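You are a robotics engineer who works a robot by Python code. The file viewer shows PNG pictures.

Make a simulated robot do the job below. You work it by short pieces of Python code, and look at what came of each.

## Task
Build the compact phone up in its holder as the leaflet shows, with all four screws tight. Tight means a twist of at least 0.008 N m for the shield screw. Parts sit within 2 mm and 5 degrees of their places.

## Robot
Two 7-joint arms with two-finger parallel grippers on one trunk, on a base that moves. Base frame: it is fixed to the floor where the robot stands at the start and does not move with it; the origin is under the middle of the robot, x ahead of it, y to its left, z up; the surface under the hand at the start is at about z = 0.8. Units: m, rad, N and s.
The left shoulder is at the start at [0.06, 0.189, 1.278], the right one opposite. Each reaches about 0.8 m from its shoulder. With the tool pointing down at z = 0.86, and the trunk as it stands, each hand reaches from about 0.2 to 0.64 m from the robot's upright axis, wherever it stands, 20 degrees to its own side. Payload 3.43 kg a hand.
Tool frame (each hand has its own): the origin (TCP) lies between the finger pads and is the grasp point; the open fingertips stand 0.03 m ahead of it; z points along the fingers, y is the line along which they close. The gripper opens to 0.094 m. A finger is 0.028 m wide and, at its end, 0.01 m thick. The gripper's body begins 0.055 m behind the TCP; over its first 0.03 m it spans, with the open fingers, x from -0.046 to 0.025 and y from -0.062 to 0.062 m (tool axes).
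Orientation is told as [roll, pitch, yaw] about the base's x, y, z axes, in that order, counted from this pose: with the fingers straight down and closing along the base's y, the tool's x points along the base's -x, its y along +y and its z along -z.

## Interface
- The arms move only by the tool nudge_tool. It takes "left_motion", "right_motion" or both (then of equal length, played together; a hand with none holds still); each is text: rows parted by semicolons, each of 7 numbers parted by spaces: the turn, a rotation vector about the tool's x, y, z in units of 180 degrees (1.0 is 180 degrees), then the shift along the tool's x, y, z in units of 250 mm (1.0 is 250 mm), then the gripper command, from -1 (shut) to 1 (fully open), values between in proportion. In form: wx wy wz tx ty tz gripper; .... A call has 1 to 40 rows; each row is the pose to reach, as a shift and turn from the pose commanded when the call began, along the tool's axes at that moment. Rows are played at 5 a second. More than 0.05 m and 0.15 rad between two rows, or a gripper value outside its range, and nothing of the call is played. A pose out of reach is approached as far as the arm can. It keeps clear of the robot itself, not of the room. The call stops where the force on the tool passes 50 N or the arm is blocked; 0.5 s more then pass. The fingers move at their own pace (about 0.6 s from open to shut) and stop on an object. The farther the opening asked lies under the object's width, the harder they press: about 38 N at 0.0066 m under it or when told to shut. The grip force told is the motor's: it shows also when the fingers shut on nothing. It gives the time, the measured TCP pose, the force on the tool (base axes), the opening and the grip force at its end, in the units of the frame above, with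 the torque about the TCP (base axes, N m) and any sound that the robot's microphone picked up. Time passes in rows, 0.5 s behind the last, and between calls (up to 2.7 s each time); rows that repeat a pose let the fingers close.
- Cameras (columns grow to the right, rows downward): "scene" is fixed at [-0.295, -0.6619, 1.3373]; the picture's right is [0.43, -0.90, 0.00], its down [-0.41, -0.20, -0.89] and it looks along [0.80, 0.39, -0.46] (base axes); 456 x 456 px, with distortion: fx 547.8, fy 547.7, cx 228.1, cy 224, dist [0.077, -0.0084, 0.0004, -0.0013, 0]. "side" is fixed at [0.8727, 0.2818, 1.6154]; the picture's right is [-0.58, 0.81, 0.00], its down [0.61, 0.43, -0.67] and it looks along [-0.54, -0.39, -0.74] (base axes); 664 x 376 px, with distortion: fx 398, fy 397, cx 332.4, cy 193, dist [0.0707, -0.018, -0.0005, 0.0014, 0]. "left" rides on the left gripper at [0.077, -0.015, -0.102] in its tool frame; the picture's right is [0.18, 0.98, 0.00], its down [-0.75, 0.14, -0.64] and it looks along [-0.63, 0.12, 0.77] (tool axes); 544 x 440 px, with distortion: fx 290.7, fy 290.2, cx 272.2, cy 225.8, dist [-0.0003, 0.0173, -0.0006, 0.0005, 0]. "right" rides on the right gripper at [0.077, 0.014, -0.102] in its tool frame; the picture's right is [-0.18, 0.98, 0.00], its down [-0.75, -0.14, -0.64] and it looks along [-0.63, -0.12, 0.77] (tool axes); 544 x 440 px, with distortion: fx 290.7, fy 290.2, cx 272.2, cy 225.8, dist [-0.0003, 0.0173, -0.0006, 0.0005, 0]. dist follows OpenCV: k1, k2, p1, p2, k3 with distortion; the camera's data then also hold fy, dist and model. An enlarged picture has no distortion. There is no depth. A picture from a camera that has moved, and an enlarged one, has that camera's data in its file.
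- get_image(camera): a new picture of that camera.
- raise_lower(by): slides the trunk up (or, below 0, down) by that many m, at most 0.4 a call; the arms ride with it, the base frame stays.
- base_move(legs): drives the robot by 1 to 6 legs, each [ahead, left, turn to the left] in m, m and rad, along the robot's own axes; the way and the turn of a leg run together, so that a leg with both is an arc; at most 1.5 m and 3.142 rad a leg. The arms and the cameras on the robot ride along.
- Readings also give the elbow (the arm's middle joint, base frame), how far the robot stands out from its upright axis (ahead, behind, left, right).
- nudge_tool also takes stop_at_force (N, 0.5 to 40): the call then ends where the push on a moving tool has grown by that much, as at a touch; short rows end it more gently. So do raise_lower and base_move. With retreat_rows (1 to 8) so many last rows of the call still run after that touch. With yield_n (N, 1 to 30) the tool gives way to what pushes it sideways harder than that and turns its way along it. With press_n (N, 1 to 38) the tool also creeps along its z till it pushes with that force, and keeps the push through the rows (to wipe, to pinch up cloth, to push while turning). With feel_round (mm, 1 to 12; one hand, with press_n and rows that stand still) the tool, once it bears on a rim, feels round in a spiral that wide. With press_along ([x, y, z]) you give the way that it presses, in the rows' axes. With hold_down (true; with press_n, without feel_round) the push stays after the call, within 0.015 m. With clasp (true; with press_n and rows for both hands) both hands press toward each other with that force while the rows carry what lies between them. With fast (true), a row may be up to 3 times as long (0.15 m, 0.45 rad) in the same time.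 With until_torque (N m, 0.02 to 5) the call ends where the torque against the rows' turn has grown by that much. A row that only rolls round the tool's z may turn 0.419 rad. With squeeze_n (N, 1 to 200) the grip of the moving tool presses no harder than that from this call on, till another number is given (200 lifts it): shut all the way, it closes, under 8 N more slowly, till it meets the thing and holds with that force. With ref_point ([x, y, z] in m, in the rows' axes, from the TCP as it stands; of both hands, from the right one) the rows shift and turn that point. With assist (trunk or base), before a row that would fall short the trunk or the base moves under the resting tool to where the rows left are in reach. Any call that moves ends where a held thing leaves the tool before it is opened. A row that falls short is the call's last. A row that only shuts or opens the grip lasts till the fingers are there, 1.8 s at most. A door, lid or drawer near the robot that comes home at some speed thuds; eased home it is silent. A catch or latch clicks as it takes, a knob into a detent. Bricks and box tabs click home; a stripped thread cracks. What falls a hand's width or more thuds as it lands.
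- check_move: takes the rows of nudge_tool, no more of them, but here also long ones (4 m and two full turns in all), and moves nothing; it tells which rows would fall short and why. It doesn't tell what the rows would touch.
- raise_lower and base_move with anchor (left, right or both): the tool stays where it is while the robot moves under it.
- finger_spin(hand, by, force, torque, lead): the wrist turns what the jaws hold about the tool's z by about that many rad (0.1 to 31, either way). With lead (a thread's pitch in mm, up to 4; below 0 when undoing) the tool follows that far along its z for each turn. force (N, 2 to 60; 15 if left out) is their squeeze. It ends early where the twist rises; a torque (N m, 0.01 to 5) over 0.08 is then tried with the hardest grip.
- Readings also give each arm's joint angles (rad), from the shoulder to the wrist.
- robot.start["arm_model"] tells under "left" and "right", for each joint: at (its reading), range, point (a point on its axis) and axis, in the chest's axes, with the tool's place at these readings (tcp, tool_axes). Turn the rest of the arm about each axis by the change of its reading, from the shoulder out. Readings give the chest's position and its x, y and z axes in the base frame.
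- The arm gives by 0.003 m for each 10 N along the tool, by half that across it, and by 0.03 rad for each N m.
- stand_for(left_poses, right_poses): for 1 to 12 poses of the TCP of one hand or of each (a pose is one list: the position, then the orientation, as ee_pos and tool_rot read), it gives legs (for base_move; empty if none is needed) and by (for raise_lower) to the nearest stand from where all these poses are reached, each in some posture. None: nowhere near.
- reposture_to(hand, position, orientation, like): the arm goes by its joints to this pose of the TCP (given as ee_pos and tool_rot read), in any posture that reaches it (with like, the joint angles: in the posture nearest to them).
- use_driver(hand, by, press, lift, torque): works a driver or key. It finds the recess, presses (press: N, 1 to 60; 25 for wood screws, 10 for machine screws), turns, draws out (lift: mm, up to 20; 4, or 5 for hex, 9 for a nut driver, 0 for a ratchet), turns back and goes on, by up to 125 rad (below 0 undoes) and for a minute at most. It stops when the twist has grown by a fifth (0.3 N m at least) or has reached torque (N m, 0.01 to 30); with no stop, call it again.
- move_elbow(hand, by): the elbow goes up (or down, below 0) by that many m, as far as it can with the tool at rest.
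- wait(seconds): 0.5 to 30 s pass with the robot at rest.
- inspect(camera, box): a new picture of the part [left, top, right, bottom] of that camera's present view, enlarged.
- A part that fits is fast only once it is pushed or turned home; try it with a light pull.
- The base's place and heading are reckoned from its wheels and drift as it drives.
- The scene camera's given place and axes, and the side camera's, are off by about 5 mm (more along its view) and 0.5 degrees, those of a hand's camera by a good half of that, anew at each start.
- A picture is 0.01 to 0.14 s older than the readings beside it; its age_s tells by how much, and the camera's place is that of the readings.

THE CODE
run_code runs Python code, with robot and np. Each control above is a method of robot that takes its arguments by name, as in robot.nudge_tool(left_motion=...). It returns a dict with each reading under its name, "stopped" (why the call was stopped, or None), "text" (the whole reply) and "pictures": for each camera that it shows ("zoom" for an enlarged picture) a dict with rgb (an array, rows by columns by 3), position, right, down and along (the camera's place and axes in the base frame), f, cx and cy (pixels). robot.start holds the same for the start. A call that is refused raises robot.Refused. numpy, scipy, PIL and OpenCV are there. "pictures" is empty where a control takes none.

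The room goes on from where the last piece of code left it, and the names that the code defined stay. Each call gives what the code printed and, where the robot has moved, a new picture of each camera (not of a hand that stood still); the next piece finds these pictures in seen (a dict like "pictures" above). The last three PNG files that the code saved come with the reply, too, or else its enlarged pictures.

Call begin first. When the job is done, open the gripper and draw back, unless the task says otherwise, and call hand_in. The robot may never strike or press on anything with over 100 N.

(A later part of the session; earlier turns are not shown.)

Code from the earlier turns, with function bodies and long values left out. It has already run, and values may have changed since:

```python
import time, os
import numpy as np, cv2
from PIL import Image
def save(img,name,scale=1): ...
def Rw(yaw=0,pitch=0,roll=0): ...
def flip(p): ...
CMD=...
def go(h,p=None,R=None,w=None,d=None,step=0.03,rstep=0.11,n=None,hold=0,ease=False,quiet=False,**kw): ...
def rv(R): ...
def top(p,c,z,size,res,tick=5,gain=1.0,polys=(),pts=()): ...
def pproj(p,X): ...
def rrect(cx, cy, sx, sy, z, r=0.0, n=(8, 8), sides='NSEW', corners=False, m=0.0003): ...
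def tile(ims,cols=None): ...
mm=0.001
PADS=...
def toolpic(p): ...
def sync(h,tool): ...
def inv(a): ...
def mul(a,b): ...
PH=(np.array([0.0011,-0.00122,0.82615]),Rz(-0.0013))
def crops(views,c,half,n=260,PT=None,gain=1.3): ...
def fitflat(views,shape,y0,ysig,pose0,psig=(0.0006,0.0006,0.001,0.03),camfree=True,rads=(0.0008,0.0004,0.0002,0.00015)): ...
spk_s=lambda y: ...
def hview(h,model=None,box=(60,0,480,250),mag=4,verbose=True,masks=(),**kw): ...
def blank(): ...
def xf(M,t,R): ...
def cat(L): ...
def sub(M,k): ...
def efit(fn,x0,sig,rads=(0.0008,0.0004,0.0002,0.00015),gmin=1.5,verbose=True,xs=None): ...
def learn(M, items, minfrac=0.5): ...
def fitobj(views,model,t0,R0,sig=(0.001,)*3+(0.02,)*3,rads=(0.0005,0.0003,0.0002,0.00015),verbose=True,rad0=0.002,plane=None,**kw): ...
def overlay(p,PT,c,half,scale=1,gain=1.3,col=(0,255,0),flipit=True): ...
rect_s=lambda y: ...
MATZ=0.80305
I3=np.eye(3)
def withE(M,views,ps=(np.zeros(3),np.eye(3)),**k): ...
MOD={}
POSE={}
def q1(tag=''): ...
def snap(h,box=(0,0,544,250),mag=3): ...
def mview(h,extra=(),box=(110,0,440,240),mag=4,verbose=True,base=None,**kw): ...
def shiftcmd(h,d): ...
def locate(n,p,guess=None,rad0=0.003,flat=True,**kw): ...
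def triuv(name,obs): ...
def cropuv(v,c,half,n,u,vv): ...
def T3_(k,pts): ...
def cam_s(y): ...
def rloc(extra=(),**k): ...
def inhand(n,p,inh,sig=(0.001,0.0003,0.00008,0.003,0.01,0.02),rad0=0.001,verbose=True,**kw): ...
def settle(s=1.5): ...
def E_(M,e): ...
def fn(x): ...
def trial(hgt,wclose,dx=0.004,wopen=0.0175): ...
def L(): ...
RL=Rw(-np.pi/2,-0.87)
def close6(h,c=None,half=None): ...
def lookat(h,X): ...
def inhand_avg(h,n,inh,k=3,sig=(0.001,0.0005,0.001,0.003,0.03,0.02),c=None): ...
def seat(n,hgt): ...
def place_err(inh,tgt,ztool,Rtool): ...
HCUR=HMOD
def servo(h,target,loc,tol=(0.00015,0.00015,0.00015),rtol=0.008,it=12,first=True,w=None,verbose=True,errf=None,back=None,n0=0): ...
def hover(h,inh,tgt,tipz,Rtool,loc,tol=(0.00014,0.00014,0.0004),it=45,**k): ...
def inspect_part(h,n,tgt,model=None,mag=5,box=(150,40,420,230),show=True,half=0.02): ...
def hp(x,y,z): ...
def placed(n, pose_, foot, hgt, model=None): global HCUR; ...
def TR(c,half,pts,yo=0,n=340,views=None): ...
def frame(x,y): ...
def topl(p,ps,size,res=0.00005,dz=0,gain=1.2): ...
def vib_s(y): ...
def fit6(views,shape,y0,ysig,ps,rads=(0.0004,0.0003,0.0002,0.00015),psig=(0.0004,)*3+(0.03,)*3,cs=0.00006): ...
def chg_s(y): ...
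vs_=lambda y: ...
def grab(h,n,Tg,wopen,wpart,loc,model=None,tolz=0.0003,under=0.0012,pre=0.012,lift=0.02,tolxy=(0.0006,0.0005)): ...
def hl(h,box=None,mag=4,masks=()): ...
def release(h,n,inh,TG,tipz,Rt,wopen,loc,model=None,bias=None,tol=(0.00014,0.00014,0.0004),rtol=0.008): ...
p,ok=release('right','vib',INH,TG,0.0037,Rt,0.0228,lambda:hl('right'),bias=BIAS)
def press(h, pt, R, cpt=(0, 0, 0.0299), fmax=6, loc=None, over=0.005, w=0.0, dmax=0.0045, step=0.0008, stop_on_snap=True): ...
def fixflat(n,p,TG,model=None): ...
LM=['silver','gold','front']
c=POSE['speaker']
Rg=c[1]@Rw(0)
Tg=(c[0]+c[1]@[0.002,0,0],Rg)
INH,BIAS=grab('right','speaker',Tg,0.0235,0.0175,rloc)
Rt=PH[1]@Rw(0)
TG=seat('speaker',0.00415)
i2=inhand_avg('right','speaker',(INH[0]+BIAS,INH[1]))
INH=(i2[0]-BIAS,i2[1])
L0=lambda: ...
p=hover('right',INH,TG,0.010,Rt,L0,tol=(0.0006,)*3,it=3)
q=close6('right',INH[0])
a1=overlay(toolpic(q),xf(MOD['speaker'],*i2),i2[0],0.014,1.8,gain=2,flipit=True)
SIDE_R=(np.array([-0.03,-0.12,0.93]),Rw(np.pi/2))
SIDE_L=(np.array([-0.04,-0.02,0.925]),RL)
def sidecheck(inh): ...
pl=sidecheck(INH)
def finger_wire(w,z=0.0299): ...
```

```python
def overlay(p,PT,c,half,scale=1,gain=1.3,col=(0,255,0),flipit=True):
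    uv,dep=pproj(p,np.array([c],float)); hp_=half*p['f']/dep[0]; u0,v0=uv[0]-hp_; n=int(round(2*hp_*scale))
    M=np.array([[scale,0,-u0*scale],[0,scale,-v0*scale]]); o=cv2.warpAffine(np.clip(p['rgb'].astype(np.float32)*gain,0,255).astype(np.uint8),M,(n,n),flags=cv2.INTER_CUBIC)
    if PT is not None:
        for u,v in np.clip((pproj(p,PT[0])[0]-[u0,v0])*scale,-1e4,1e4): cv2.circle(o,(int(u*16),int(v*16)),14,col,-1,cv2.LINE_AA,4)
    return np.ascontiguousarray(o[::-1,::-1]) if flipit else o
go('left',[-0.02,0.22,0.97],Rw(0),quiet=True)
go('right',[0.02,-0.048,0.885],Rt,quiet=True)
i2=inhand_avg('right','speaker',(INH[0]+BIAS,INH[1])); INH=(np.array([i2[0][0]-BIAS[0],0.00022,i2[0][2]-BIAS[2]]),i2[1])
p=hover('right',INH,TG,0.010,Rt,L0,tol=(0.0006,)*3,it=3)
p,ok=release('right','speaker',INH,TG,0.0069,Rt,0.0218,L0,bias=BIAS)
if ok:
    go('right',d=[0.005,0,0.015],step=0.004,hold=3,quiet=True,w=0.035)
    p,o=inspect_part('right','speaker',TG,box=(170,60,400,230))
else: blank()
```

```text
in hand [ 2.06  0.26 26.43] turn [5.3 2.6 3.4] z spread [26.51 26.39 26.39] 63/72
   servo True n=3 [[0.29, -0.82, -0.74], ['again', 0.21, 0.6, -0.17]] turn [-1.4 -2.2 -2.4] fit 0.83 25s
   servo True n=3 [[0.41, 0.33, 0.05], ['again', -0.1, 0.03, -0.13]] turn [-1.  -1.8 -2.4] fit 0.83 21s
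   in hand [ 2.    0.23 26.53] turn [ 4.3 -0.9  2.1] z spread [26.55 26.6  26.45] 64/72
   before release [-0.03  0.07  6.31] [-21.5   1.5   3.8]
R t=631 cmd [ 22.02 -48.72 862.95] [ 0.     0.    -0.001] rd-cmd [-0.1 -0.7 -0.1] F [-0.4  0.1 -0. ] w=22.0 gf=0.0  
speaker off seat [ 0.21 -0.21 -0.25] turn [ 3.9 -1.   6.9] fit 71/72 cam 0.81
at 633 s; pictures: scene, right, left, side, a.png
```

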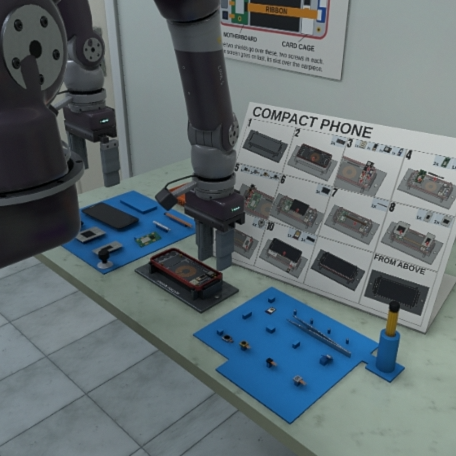

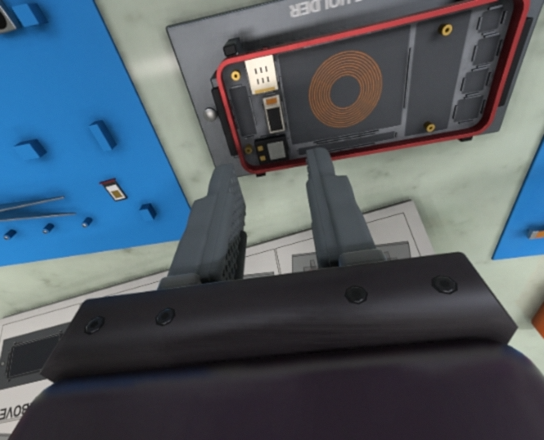

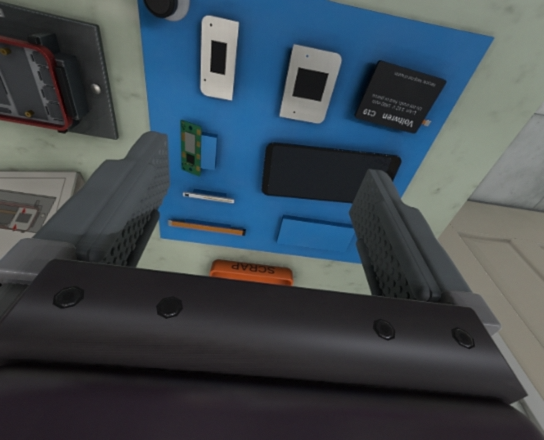

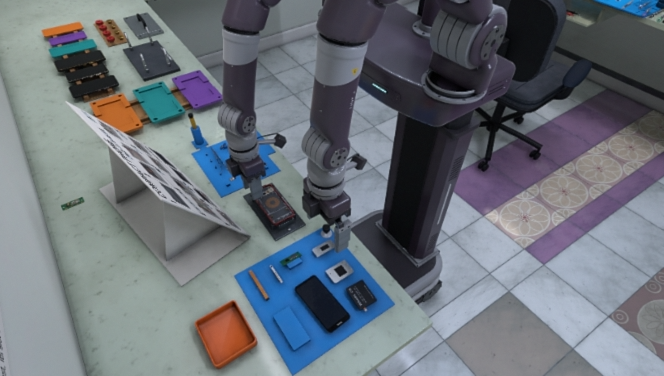

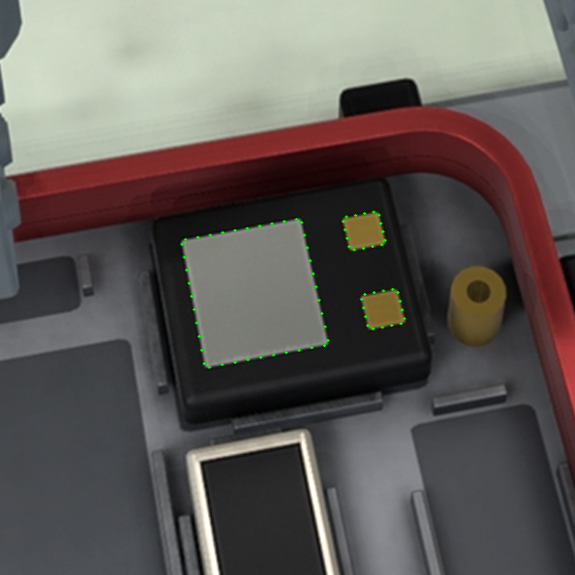

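```python
sync('right',p['tool'])
hd,p=press('right',(11,-46,4.15),Rt,loc=L0)
go('right',d=[0.012,0,0.012],w=0.04,hold=3,quiet=True)
p,o=inspect_part('right','speaker',TG,box=(170,60,400,230),show=False); sync('right',p['tool'])
POSE['speaker']=fixflat('speaker',p,TG); placed('speaker',POSE['speaker'],PADS['speaker'],0.00415,MOD['speaker'])
go('right',d=[0,0,0.04],w=0.094,quiet=True)
DV=[]
for pp,R in [([0.0,-0.27,0.98],Rw(-0.9)),([0.045,-0.25,0.99],Rw(-1.57)),([-0.04,-0.34,0.98],Rw(-0.3))]:
    go('right',pp,R,hold=4,quiet=True); DV.append(mview('right',LM,box=(110,0,440,260),mag=4,rad0=0.003))
save(tile(crops(DV,[0.054,-0.365,0.86],0.07,450)),'a.png')
```

```text
R t=639 cmd [ 12.04 -47.23 859.6 ] [-0.     0.    -0.001] rd-cmd [-0.  -0.1  0.3] F [ 0.1 -0.2  1.7] w=0.0 gf=4.7  | heard: snap
   pressed F=2.5 contact at [ 10.38 -45.76   4.01] heard ['heard: snap']
speaker off seat [ 0.1   0.06 -0.19] turn [ 4.7 -1.8  7.1] fit 72/72 cam 0.81
   cam inl 110/175 tool [  -0.23 -270.85  979.75] [ 0.0018  0.0034 -0.9014] -cmd [-0.23 -0.85 -0.25] [ 3.8  0.7 -1.4]
   cam inl 214/294 tool [  44.55 -249.41  989.79] [-0.003   0.001  -1.5743] -cmd [-0.45  0.59 -0.21] [ 1.   3.  -4.3]
   cam inl 98/143 tool [ -41.38 -340.2   979.64] [-0.0024 -0.0003 -0.3033] -cmd [-1.38 -0.2  -0.36] [-2.3  0.4 -3.3]
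at 652 s; pictures: scene, right, side, a.png
```

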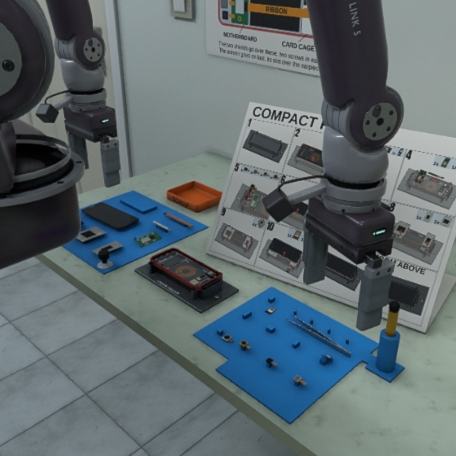

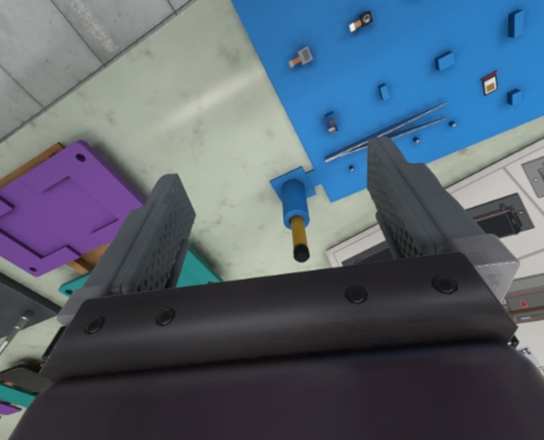

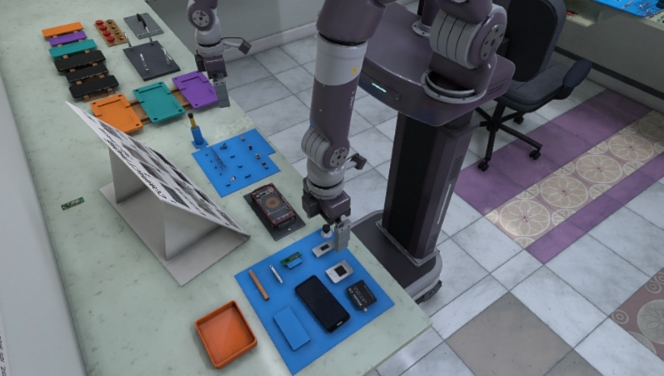

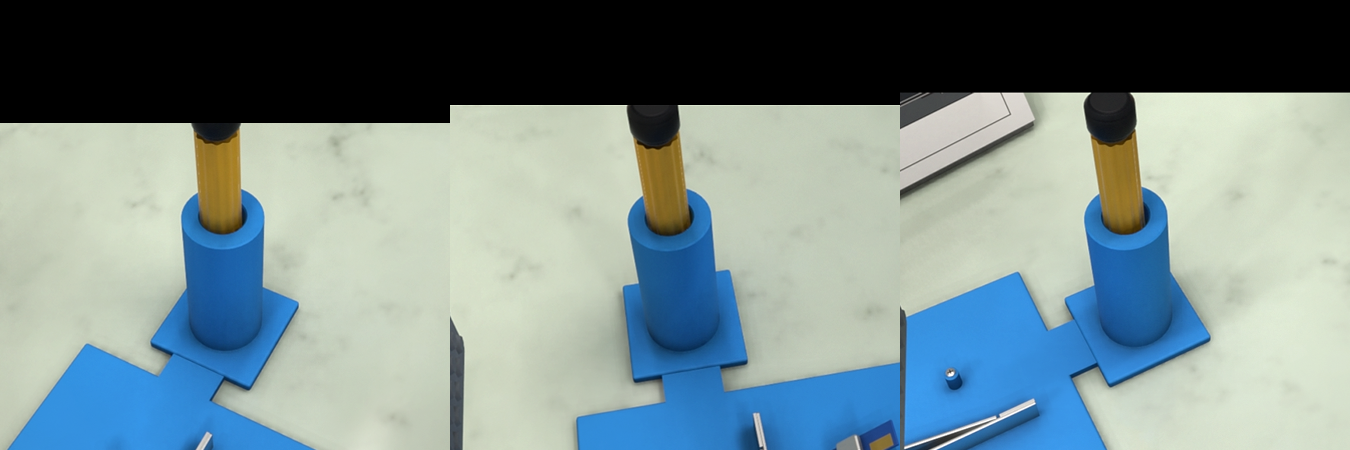

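```python
cd=[0.054,-0.365,0.86]
print('stand top',TR(cd,0.07,{0:(222,218),1:(670,219),2:(1127,217)},0,450,DV))
print('cap',TR(cd,0.07,{1:(652,106),2:(1110,104)},0,450,DV))
print('stand base corners',[TR(cd,0.07,{0:a,1:b,2:c},0,450,DV) for a,b,c in [((152,343),(747,358),(1066,298)),((249,386),(634,378),(1111,383)),((298,305),(623,286),(1210,337))]])
sync('right',DV[-1]['tool']); blank()
```

```text
stand top [ 0.0552 -0.3665  0.861 ]
cap [ 0.0557 -0.3653  0.9104]
stand base corners [array([ 0.0477, -0.3302,  0.8435]), array([ 0.0605, -0.3638,  0.7629]), array([ 0.0607, -0.4082,  0.7622])]
at 652 s; pictures: z.png
```

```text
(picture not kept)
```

```python
Tg=(np.array([-0.0065,POSE['chg'][0][1],0.8118+0.0299]),Rw(-0.006))
go('right',[-0.02,-0.30,0.95],Rw(0),w=0.017,quiet=True)
go('right',Tg[0]+[0,0,0.025],Tg[1],step=0.015,hold=4,stop_at_force=6)
cloc=lambda:mview('right',['front','gold'],box=(200,20,500,215),verbose=False,rad0=0.003)
p=cloc(); print(p['q_fit']); o=fitobj(p,MOD['chg'],*POSE['chg'],sig=(0.0002,)*3+(0.005,)*3); assert efit.inl>15 and np.linalg.norm(o[0]-POSE['chg'][0])<0.001
sync('right',p['tool'])
p=servo('right',Tg,cloc,tol=(0.0008,0.0005,0.0004),it=5)
a1=flip(close6('right',[-0.005,0,0.027]))
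go('right',w=0.0074,n=1,hold=4)
go('right',d=[0,0,0.015],step=0.004,hold=2)
a2=flip(close6('right',[-0.005,0,0.027]))
save(tile([a1,a2]),'a.png')
```

```text
R t=657 cmd [  -6.5  -302.94  866.7 ] [-0.     0.    -0.006] rd-cmd [ 0.   0.8 -0.7] F [-0.1 -0.  -0.2] w=17.3 gf=0.0  
0.7241379310344828
   obj inl 52/92 [   6.56 -302.91  811.4 ] rpy [ 0.0006  0.6662 -0.0023] sd [0.09 0.02 0.15 2.45 1.48 2.16]
   servo True n=2 [[-0.44, 0.13, 0.11], ['again', -0.44, 0.13, 0.13]] turn [-1.7 -0.9 -0.5] fit 0.79 15s
R t=661 cmd [  -6.5  -302.94  841.7 ] [ 0.     0.    -0.006] rd-cmd [-0.2 -0.   0.2] F [-0.1  0.1  0.1] w=8.3 gf=6.8  
R t=662 cmd [  -6.5  -302.94  856.7 ] [ 0.     0.    -0.006] rd-cmd [-0.7 -1.3 -1.2] F [ 0.2 -0.4 -0.2] w=8.3 gf=6.5
at 663 s; pictures: scene, right, side, a.png
```

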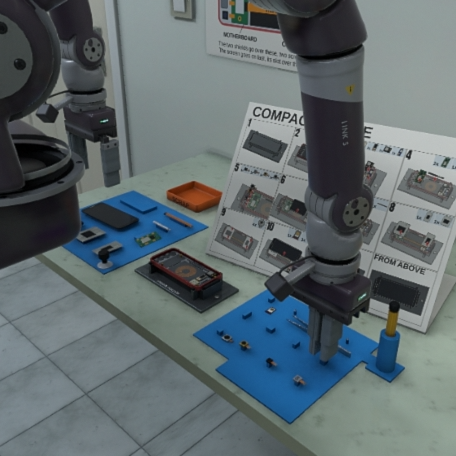

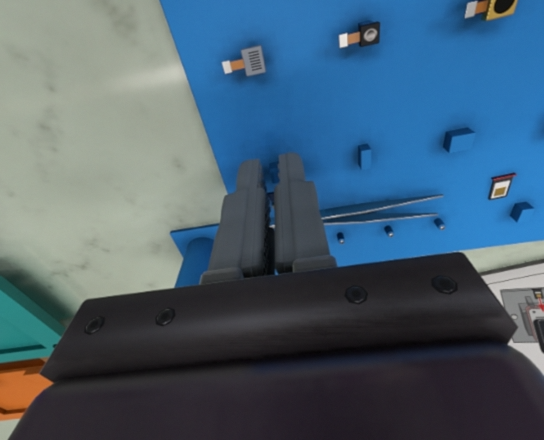

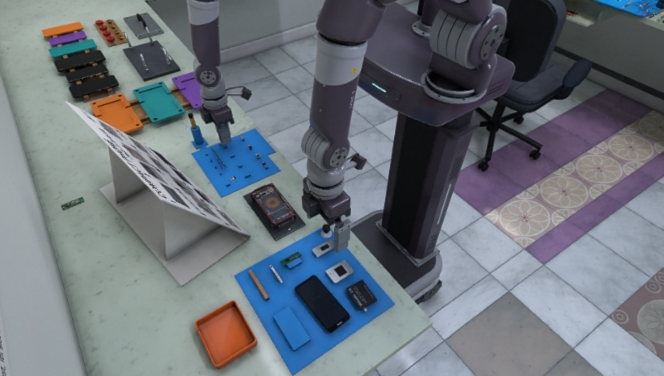

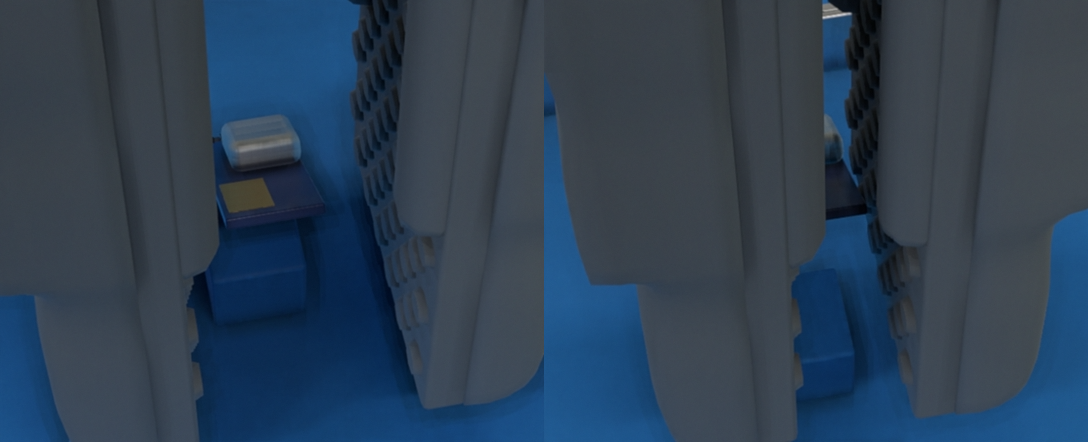

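```python
go('right',[-0.033,-0.29,0.865],Rw(0),quiet=True)
go('right',[-0.033,-0.236,0.865],Rw(0),quiet=True)
go('right',[-0.033,-0.236,0.85],hold=4,quiet=True)
p=rloc(rad0=0.003); sync('right',p['tool'])
p=servo('right',(np.array([-0.033,-0.236,0.8419]),Rw(0)),rloc,tol=(0.001,0.001,0.0004),it=4)
go('right',w=0.014,n=1,hold=3)
go('right',d=[0,0,0.025],step=0.006,quiet=True)
go('right',[-0.02,-0.236,0.87],w=0.06,hold=4,quiet=True)
p=rloc(rad0=0.003); sync('right',p['tool'])
save(top(p,[-0.023,-0.236],0.804,0.05,0.00009),'a.png')
```

```text
servo True n=2 [[-0.47, 0.35, 0.1], ['again', -0.45, 0.34, 0.11]] turn [-0.4  1.2  2.7] fit 0.85 15s
R t=669 cmd [ -33.  -236.   841.9] [ 0.  0. -0.] rd-cmd [0.1 0.  1.4] F [ 0.1 -0.1 -0.2] w=14.2 gf=0.1
at 672 s; pictures: scene, right, side, a.png
```

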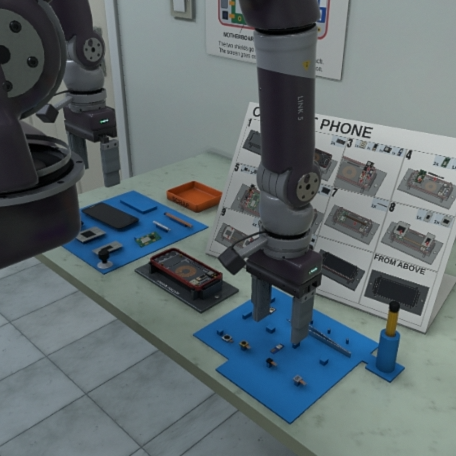

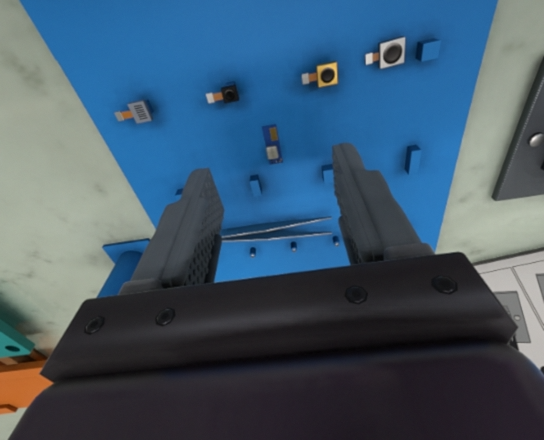

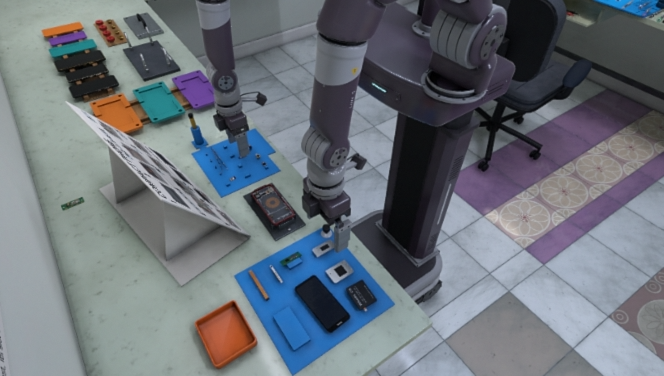

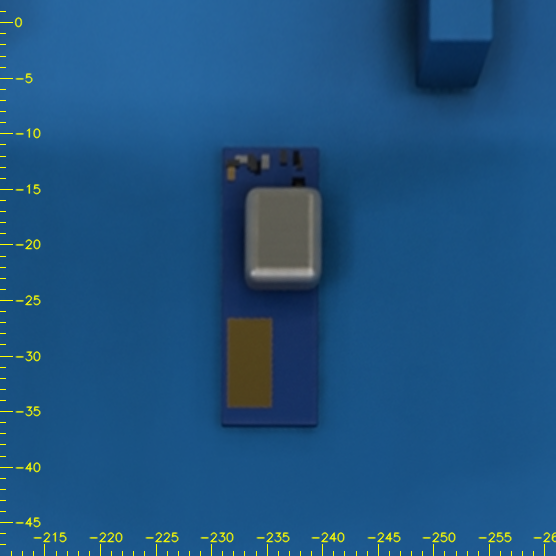

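```python
VV=[mview('right',LM,mag=6,box=(150,20,400,215),verbose=False)]
for pp,R in [([-0.024,-0.235,0.872],Rw(-1.57)),([-0.024,-0.225,0.868],Rw(1.57))]:
    go('right',pp,R,hold=3,quiet=True); VV.append(mview('right',LM,mag=6,box=(150,20,400,215)))
sync('right',VV[-1]['tool'])
def chg_s(y): return cat([rrect(y[2],y[3],y[4],y[5],0,n=(14,8)),rrect(y[6],y[7],y[8],y[9],y[10],n=(3,2),m=0.0002),rrect(y[11],y[12],y[13],y[14],y[15],n=(3,2),m=0.0002),rrect(0,0,y[0],y[1],y[16],n=(24,10))])
POSE['chg'],yg=fitflat(VV,chg_s,[24.9,8.6,-7,1.85,8.05,4.05,10.0,3.55,1.2,0.6,0.3,11.1,0.55,1.2,0.6,0.3,-0.1],0.15,[-0.0237,-0.2353,0.8040,0.0],rads=(0.0004,0.0003,0.0002,0.00015))
MOD['chg']=learn(chg_s(yg*mm),[(v,POSE['chg']) for v in VV],0.3); print(len(MOD['chg'][0]))
save(tile([topl(v,POSE['chg'],(0.029,0.016),gain=1.6) for v in VV]+[overlay(VV[2],xf(MOD['chg'],*POSE['chg']),POSE['chg'][0],0.016,1.9,gain=1.8)]),'a.png')
```

```text
cam inl 191/253 tool [ -23.89 -234.6   872.12] [-0.0029 -0.0021 -1.5759] -cmd [0.11 0.4  0.12] [-2.1  2.9 -5.9]
   cam inl 130/152 tool [ -22.74 -224.63  868.22] [-0.      0.0021  1.563 ] -cmd [1.26 0.37 0.22] [-2.1 -0.  -7. ]
   efit vis 396 found 386 inl 338 med 0.015
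pose [ -23.71 -235.28  804.28] -0.0018 dims [24.95  8.66 -6.97  1.87  8.03  4.03  9.95  3.57  1.18  0.66  0.14 11.02  0.51  1.25  0.67  0.14 -0.15] sdz 0.12
132
at 682 s; pictures: scene, right, side
```

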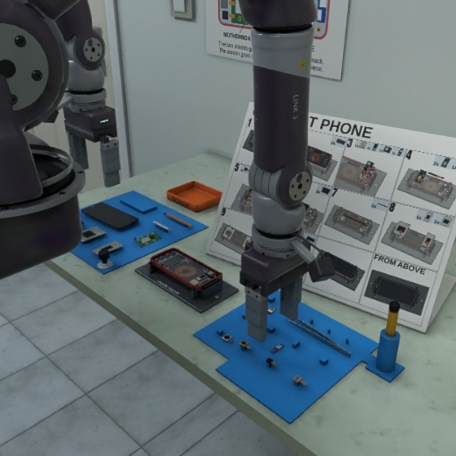

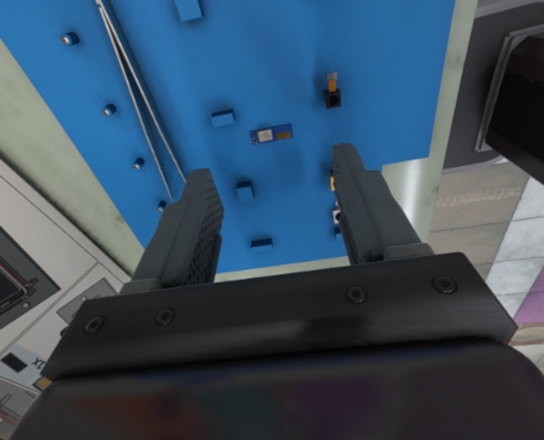

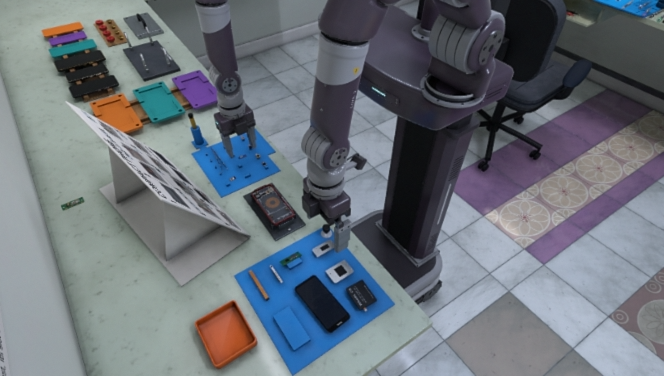

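```python
print(os.getcwd(), len(os.listdir('.')), os.stat('a.png').st_mtime)
import shutil; print(shutil.disk_usage('.'), sum(os.path.getsize(f) for f in os.listdir('.') if os.path.isfile(f))/1e6)
print(sorted(os.listdir('.'),key=os.path.getmtime)[-6:])
Image.open('a.png').save('b.png')
```

```text
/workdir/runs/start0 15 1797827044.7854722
usage(total=270553174016, used=2208833536, free=84902445056) 8.727057
['.shown', 'a.png', '.new', '.mark', 'pics', '.link']
at 682 s; pictures: none, as the robot has not moved
```

View /workdir/runs/start0/b.png

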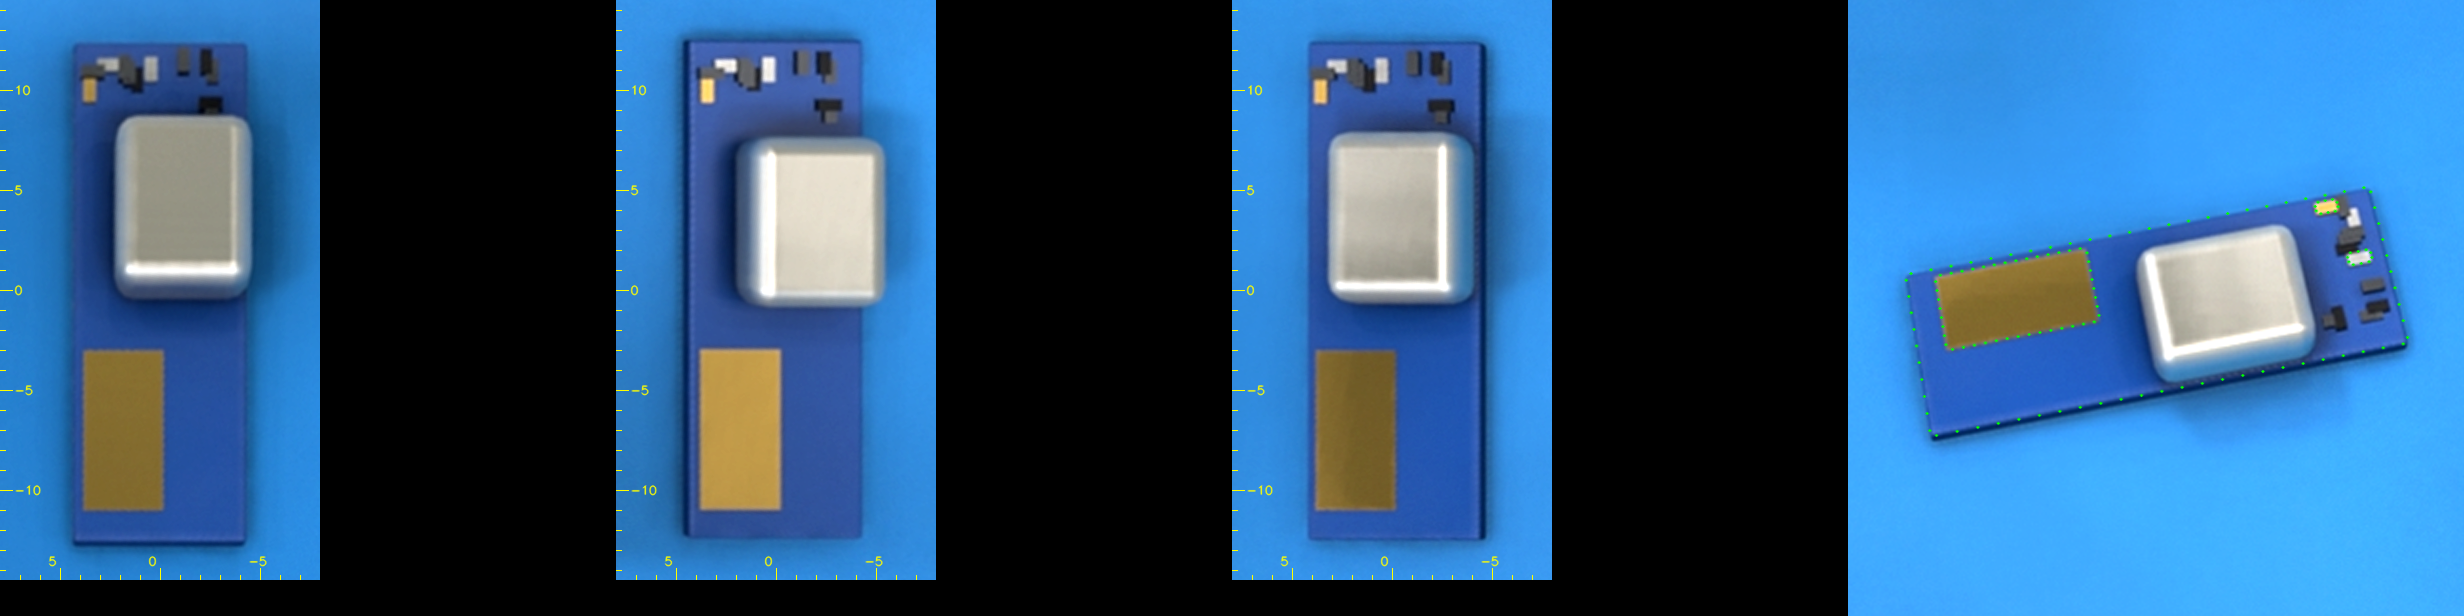

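```python
M=MOD['chg']; inner=M[0][:,2]>-0.0001; lng=(~inner)&(np.abs(M[1][:,0])>0.5)&(np.abs(M[0][:,0])<0.0105)
MOD['chg_in']=cat([sub(M,inner),sub(M,lng)[:2]])
def grabthin(h,n,Tg,wopen,wpart,loc,model=None,under=0.0015,lift=0.02,push=0.0008,pre=0.012):
    model=model or n; c=POSE[n]
    go(h,Tg[0]+[0,0,pre+0.01],Tg[1],w=wopen,quiet=True)
    go(h,Tg[0]+[0,0,pre],Tg[1],step=0.01,hold=4,quiet=True)
    p=loc(); sync(h,p['tool'])
    o=locate(model,p,c,verbose=False); print('   seen',np.round((o[0]-c[0])*1000,2),'%d/%d'%(efit.inl,efit.n))
    assert efit.inl>max(12,0.4*efit.n) and np.linalg.norm(o[0]-c[0])<0.0008, 'part not where expected'
    p=servo(h,(Tg[0]+[0,0,0.001],Tg[1]),loc,tol=(0.0005,0.0005,0.0005),rtol=0.005,it=6); sync(h,p['tool'])
    r=go(h,np.r_[CMD[h][0][:2],Tg[0][2]-push],n=2,hold=5)
    p=loc(); print('   tip over mat %.2f'%((p['tool'][0][2]-Tg[0][2])*1000))
    o=locate(model,p,c,verbose=False); assert efit.inl>max(12,0.4*efit.n) and np.linalg.norm(o[0]-c[0])<0.0008, 'part not where expected (2)'
    known=mul(inv(p['tool']),o); print('   before',np.round(known[0]*1000,2),end='')
    fr=inhand_avg(h,model,known); bias=fr[0]-known[0]
    r=go(h,w=wpart-under,n=1,hold=4)
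    go(h,d=[0,0,lift],step=0.004,hold=3)
    g0=(known[0]*[1,0,1]+[0,0.0002*(h=='right'),-0.0003],known[1])
    i1=inhand_avg(h,model,g0); print('   bias',np.round(bias*1000,2))
    return (i1[0]-bias,i1[1]),bias
c=POSE['chg']; Rg=c[1]@Rw(np.pi/2); Tg=(np.r_[c[0][0],c[0][1]+0.0085,MATZ+0.0299],Rg)
INH,BIAS=grabthin('right','chg',Tg,0.0305,0.025,rloc,'chg_in')
print(np.round(INH[0]*1000,2))
q=close6('right',INH[0]); save(overlay(toolpic(q),xf(MOD['chg_in'],INH[0]+BIAS,INH[1]),INH[0],0.02,1.5,gain=1.8),'a.png')
```

```text
seen [-0.03  0.02 -0.  ] 95/104
   servo True n=4 [[-0.43, 0.02, -0.83], ['again', -0.29, -0.33, 0.14]] turn [-0.1  3.1  2.9] fit 0.83 30s
R t=692 cmd [ -23.99 -227.11  832.15] [0.003 0.    1.572] rd-cmd [-0.6  0.   0.2] F [-0.1  0.4  2.6] w=30.3 gf=0.0  
   tip over mat 0.12
   before [ 8.3  -0.28 28.79]   in hand [ 8.34 -0.24 28.71] turn [-0.5  0.9 -0.5] z spread [28.71 28.71 28.71] 97/104
R t=694 cmd [ -23.99 -227.11  832.15] [0.003 0.    1.572] rd-cmd [-0.2  0.1  0.2] F [-0.6 -0.3  2.9] w=24.3 gf=5.5  
R t=696 cmd [ -23.99 -227.11  852.15] [0.003 0.    1.572] rd-cmd [-0.6 -0.9  0. ] F [-0.2 -0.4 -0.3] w=24.3 gf=5.3  
   in hand [ 8.28  0.18 28.78] turn [-0.3 13.3 -2. ] z spread [28.76 28.79 28.78] 103/104
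   bias [ 0.05  0.04 -0.08]
[ 8.23  0.15 28.85]
at 696 s; pictures: scene, right, side, a.png
```

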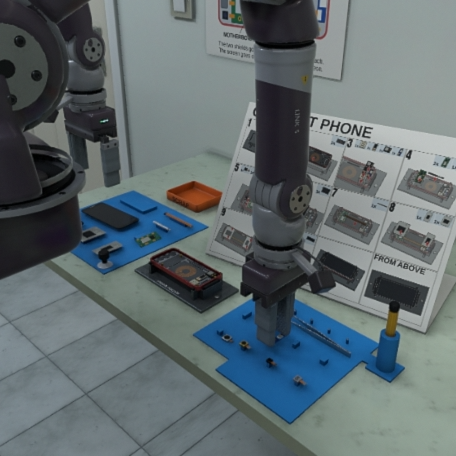

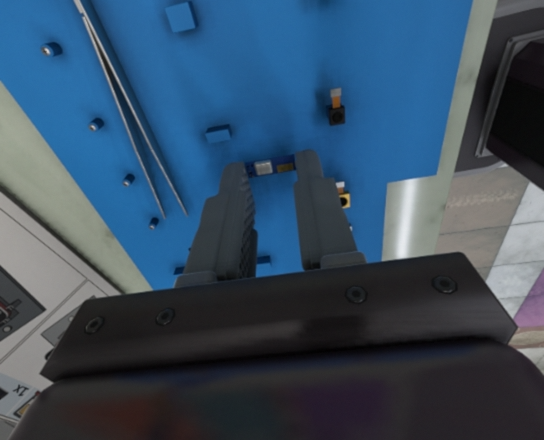

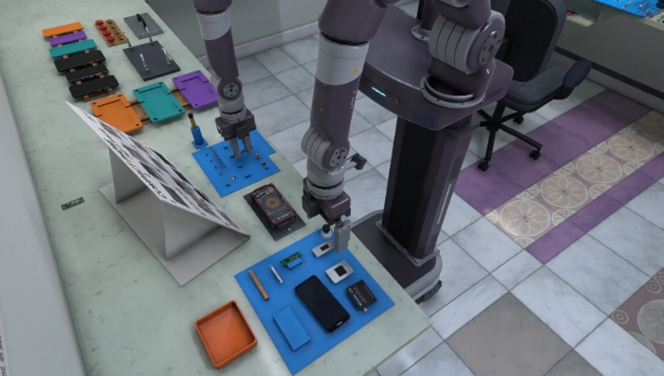

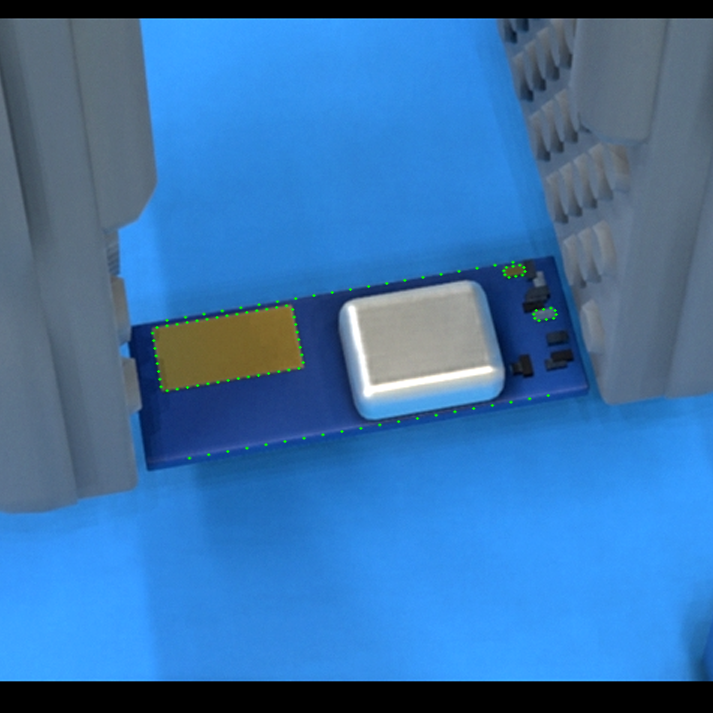

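```python
Rt=PH[1]@Rw(np.pi/2); TG=seat('chg',0.0012)
go('right',d=[0,0,0.035],quiet=True)
go('right',[-0.002,-0.051,0.887],Rt,quiet=True)
i2=inhand_avg('right','chg_in',(INH[0]+BIAS,INH[1])); INH=(i2[0]-BIAS,i2[1])
L1=lambda:hl('right',box=(170,110,390,270),mag=4)
p=hover('right',INH,TG,0.010,Rt,L1,tol=(0.0006,)*3,it=3)
a1=overlay(p,cat([xf(HCUR,*PH),xf(MOD['chg_in'],*mul(p['tool'],INH))]),TG[0]+[0,0.015,0],0.04,1.1,gain=1.6)
if p['q_fit']>0.55:
    p,ok=release('right','chg',INH,TG,0.0068,Rt,0.0292,L1,bias=BIAS,model='chg_in')
    if ok:
        go('right',d=[0,-0.012,0.02],step=0.004,hold=3,quiet=True,w=0.06)
        p,o=inspect_part('right','chg',TG,'chg_in',box=(170,60,400,230))
save(a1,'b.png')
```

```text
in hand [ 8.26  0.18 28.82] turn [-0.7 -9.4 -1.9] z spread [28.81 28.81 28.84] 92/104
   servo True n=3 [[1.26, -0.51, 0.39], ['again', -0.56, -0.4, 0.35]] turn [-1.8 -3.5  2.3] fit 0.73 19s
   servo False n=47 [[0.35, -0.04, 0.08], [0.14, -0.01, -0.02]] turn [-0.3  0.7 -0.7] fit 0.85 335s
not centred; still held
at 800 s; pictures: scene, right, side, b.png
```

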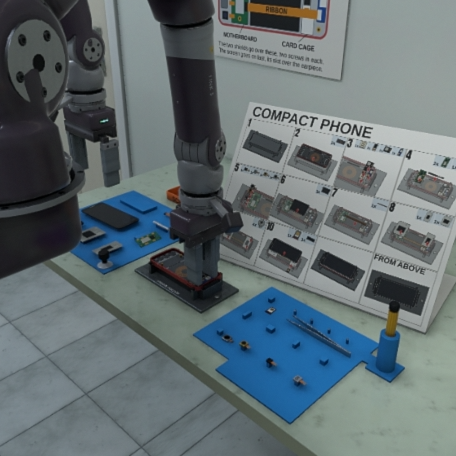

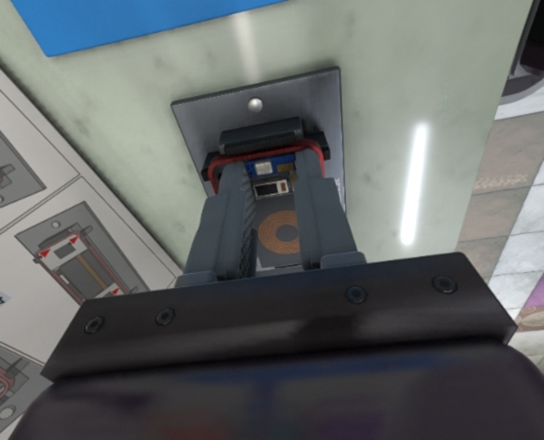

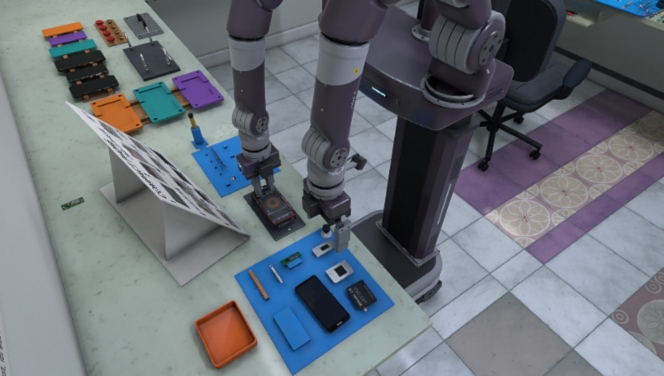

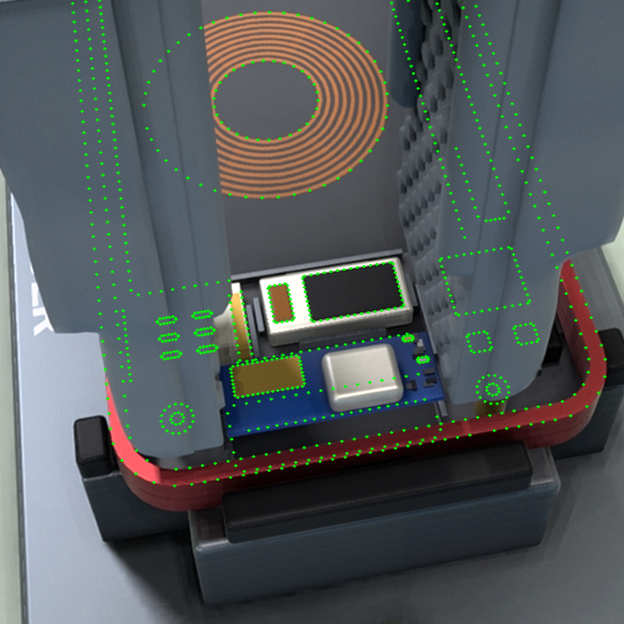

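```python
settle(); p=L1(); i2=inhand_avg('right','chg_in',(INH[0]+BIAS,INH[1])); i2=(i2[0]-BIAS,i2[1])
o=mul(inv(TG),mul(p['tool'],i2)); print('before release',np.round(o[0]*1000,2),np.round(rv(o[1])*1000,1))
if np.abs(o[0][:2]).max()<0.0002:
    go('right',w=0.0292,n=1,hold=1); sync('right',p['tool'])
    go('right',d=[0,0,0.008],quiet=True)
    go('right',d=[0,0.02,0.012],step=0.006,hold=3,quiet=True,w=0.06)
    p,o=inspect_part('right','chg',TG,'chg_in',box=(170,40,400,230))
else: blank()
```

```text
in hand [ 8.37  0.18 28.79] turn [-0.5  4.6  1.5] z spread [28.79 28.8  28.78] 96/104
before release [ 0.14 -0.09  6.59] [-8.5  1.1 -3.3]
R t=802 cmd [ -2.31 -51.32 862.85] [0.    0.    1.569] rd-cmd [-0.1  0.6  0.6] F [0.2 0.2 0.4] w=29.7 gf=0.0  
chg off seat [0.01 0.08 0.06] turn [-78.7 -12.6  -7. ] fit 79/104 cam 0.84
at 804 s; pictures: scene, right, side, a.png
```

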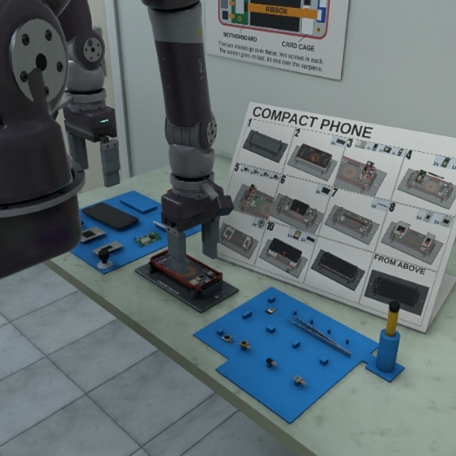

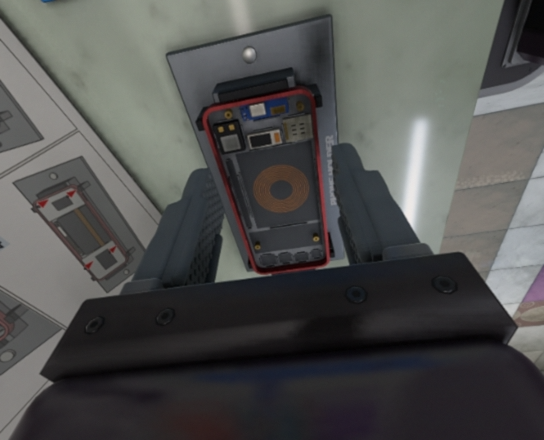

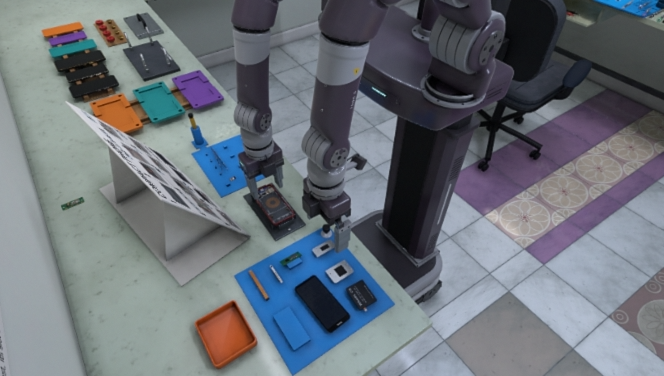

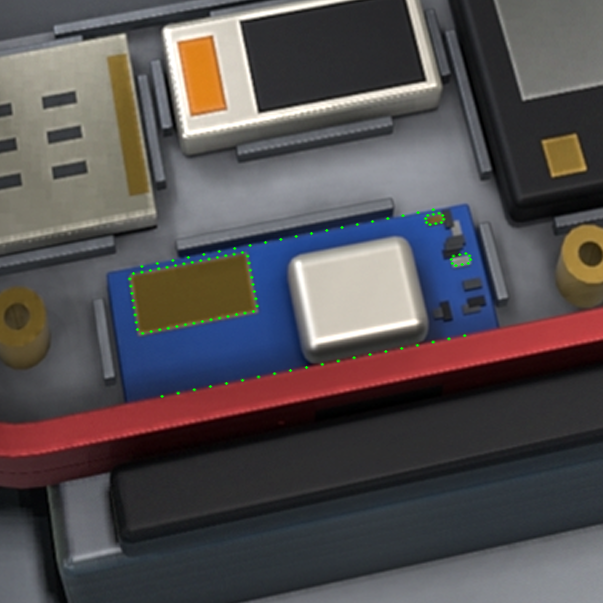

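```python
sync('right',p['tool']); pa=p
MOD['chg_top']=sub(MOD['chg'],MOD['chg'][0][:,2]>-0.0001)
go('right',hp(-3,-45,60),PH[1]@Rw(0),hold=3,quiet=True); pb=hview('right',HCUR,box=(150,40,420,230),mag=5)
go('right',hp(-3,-45,60),PH[1]@Rw(-np.pi/2),hold=3,quiet=True); pc_=hview('right',HCUR,box=(150,40,420,250),mag=5); sync('right',pc_['tool'])
o=fitobj([pc_,pb,pa],MOD['chg_top'],*TG,sig=(0.001,0.001,0.001,0.05,0.05,0.05),rad0=0.001); rel=mul(inv(TG),o); print(np.round(rel[0]*1000,2),np.round(rv(rel[1])*1000,1))
save(tile([overlay(v,xf(MOD['chg'],*o),TG[0],0.02,1.5,gain=1.6) for v in (pb,pc_)]),'a.png')
```

```text
cam inl 558/769 tool [ -2.75 -46.09 885.69] [-0.0033 -0.003   0.0005] -cmd [-0.8   0.12 -0.46] [-3.3 -3.   1.8]
   cam inl 616/749 tool [ -2.85 -46.18 885.91] [-0.0025 -0.0017 -1.5692] -cmd [-0.89  0.04 -0.24] [-1.7  2.5  2.9]
   obj inl 191/192 [ -2.43 -59.53 827.28] rpy [-0.0088 -0.0012 -0.0031] sd [0.   0.   0.01 4.5  0.99 0.44]
[ 0.03  0.01 -0.07] [-8.8 -1.2 -1.8]
at 812 s; pictures: scene, right, side, a.png
```

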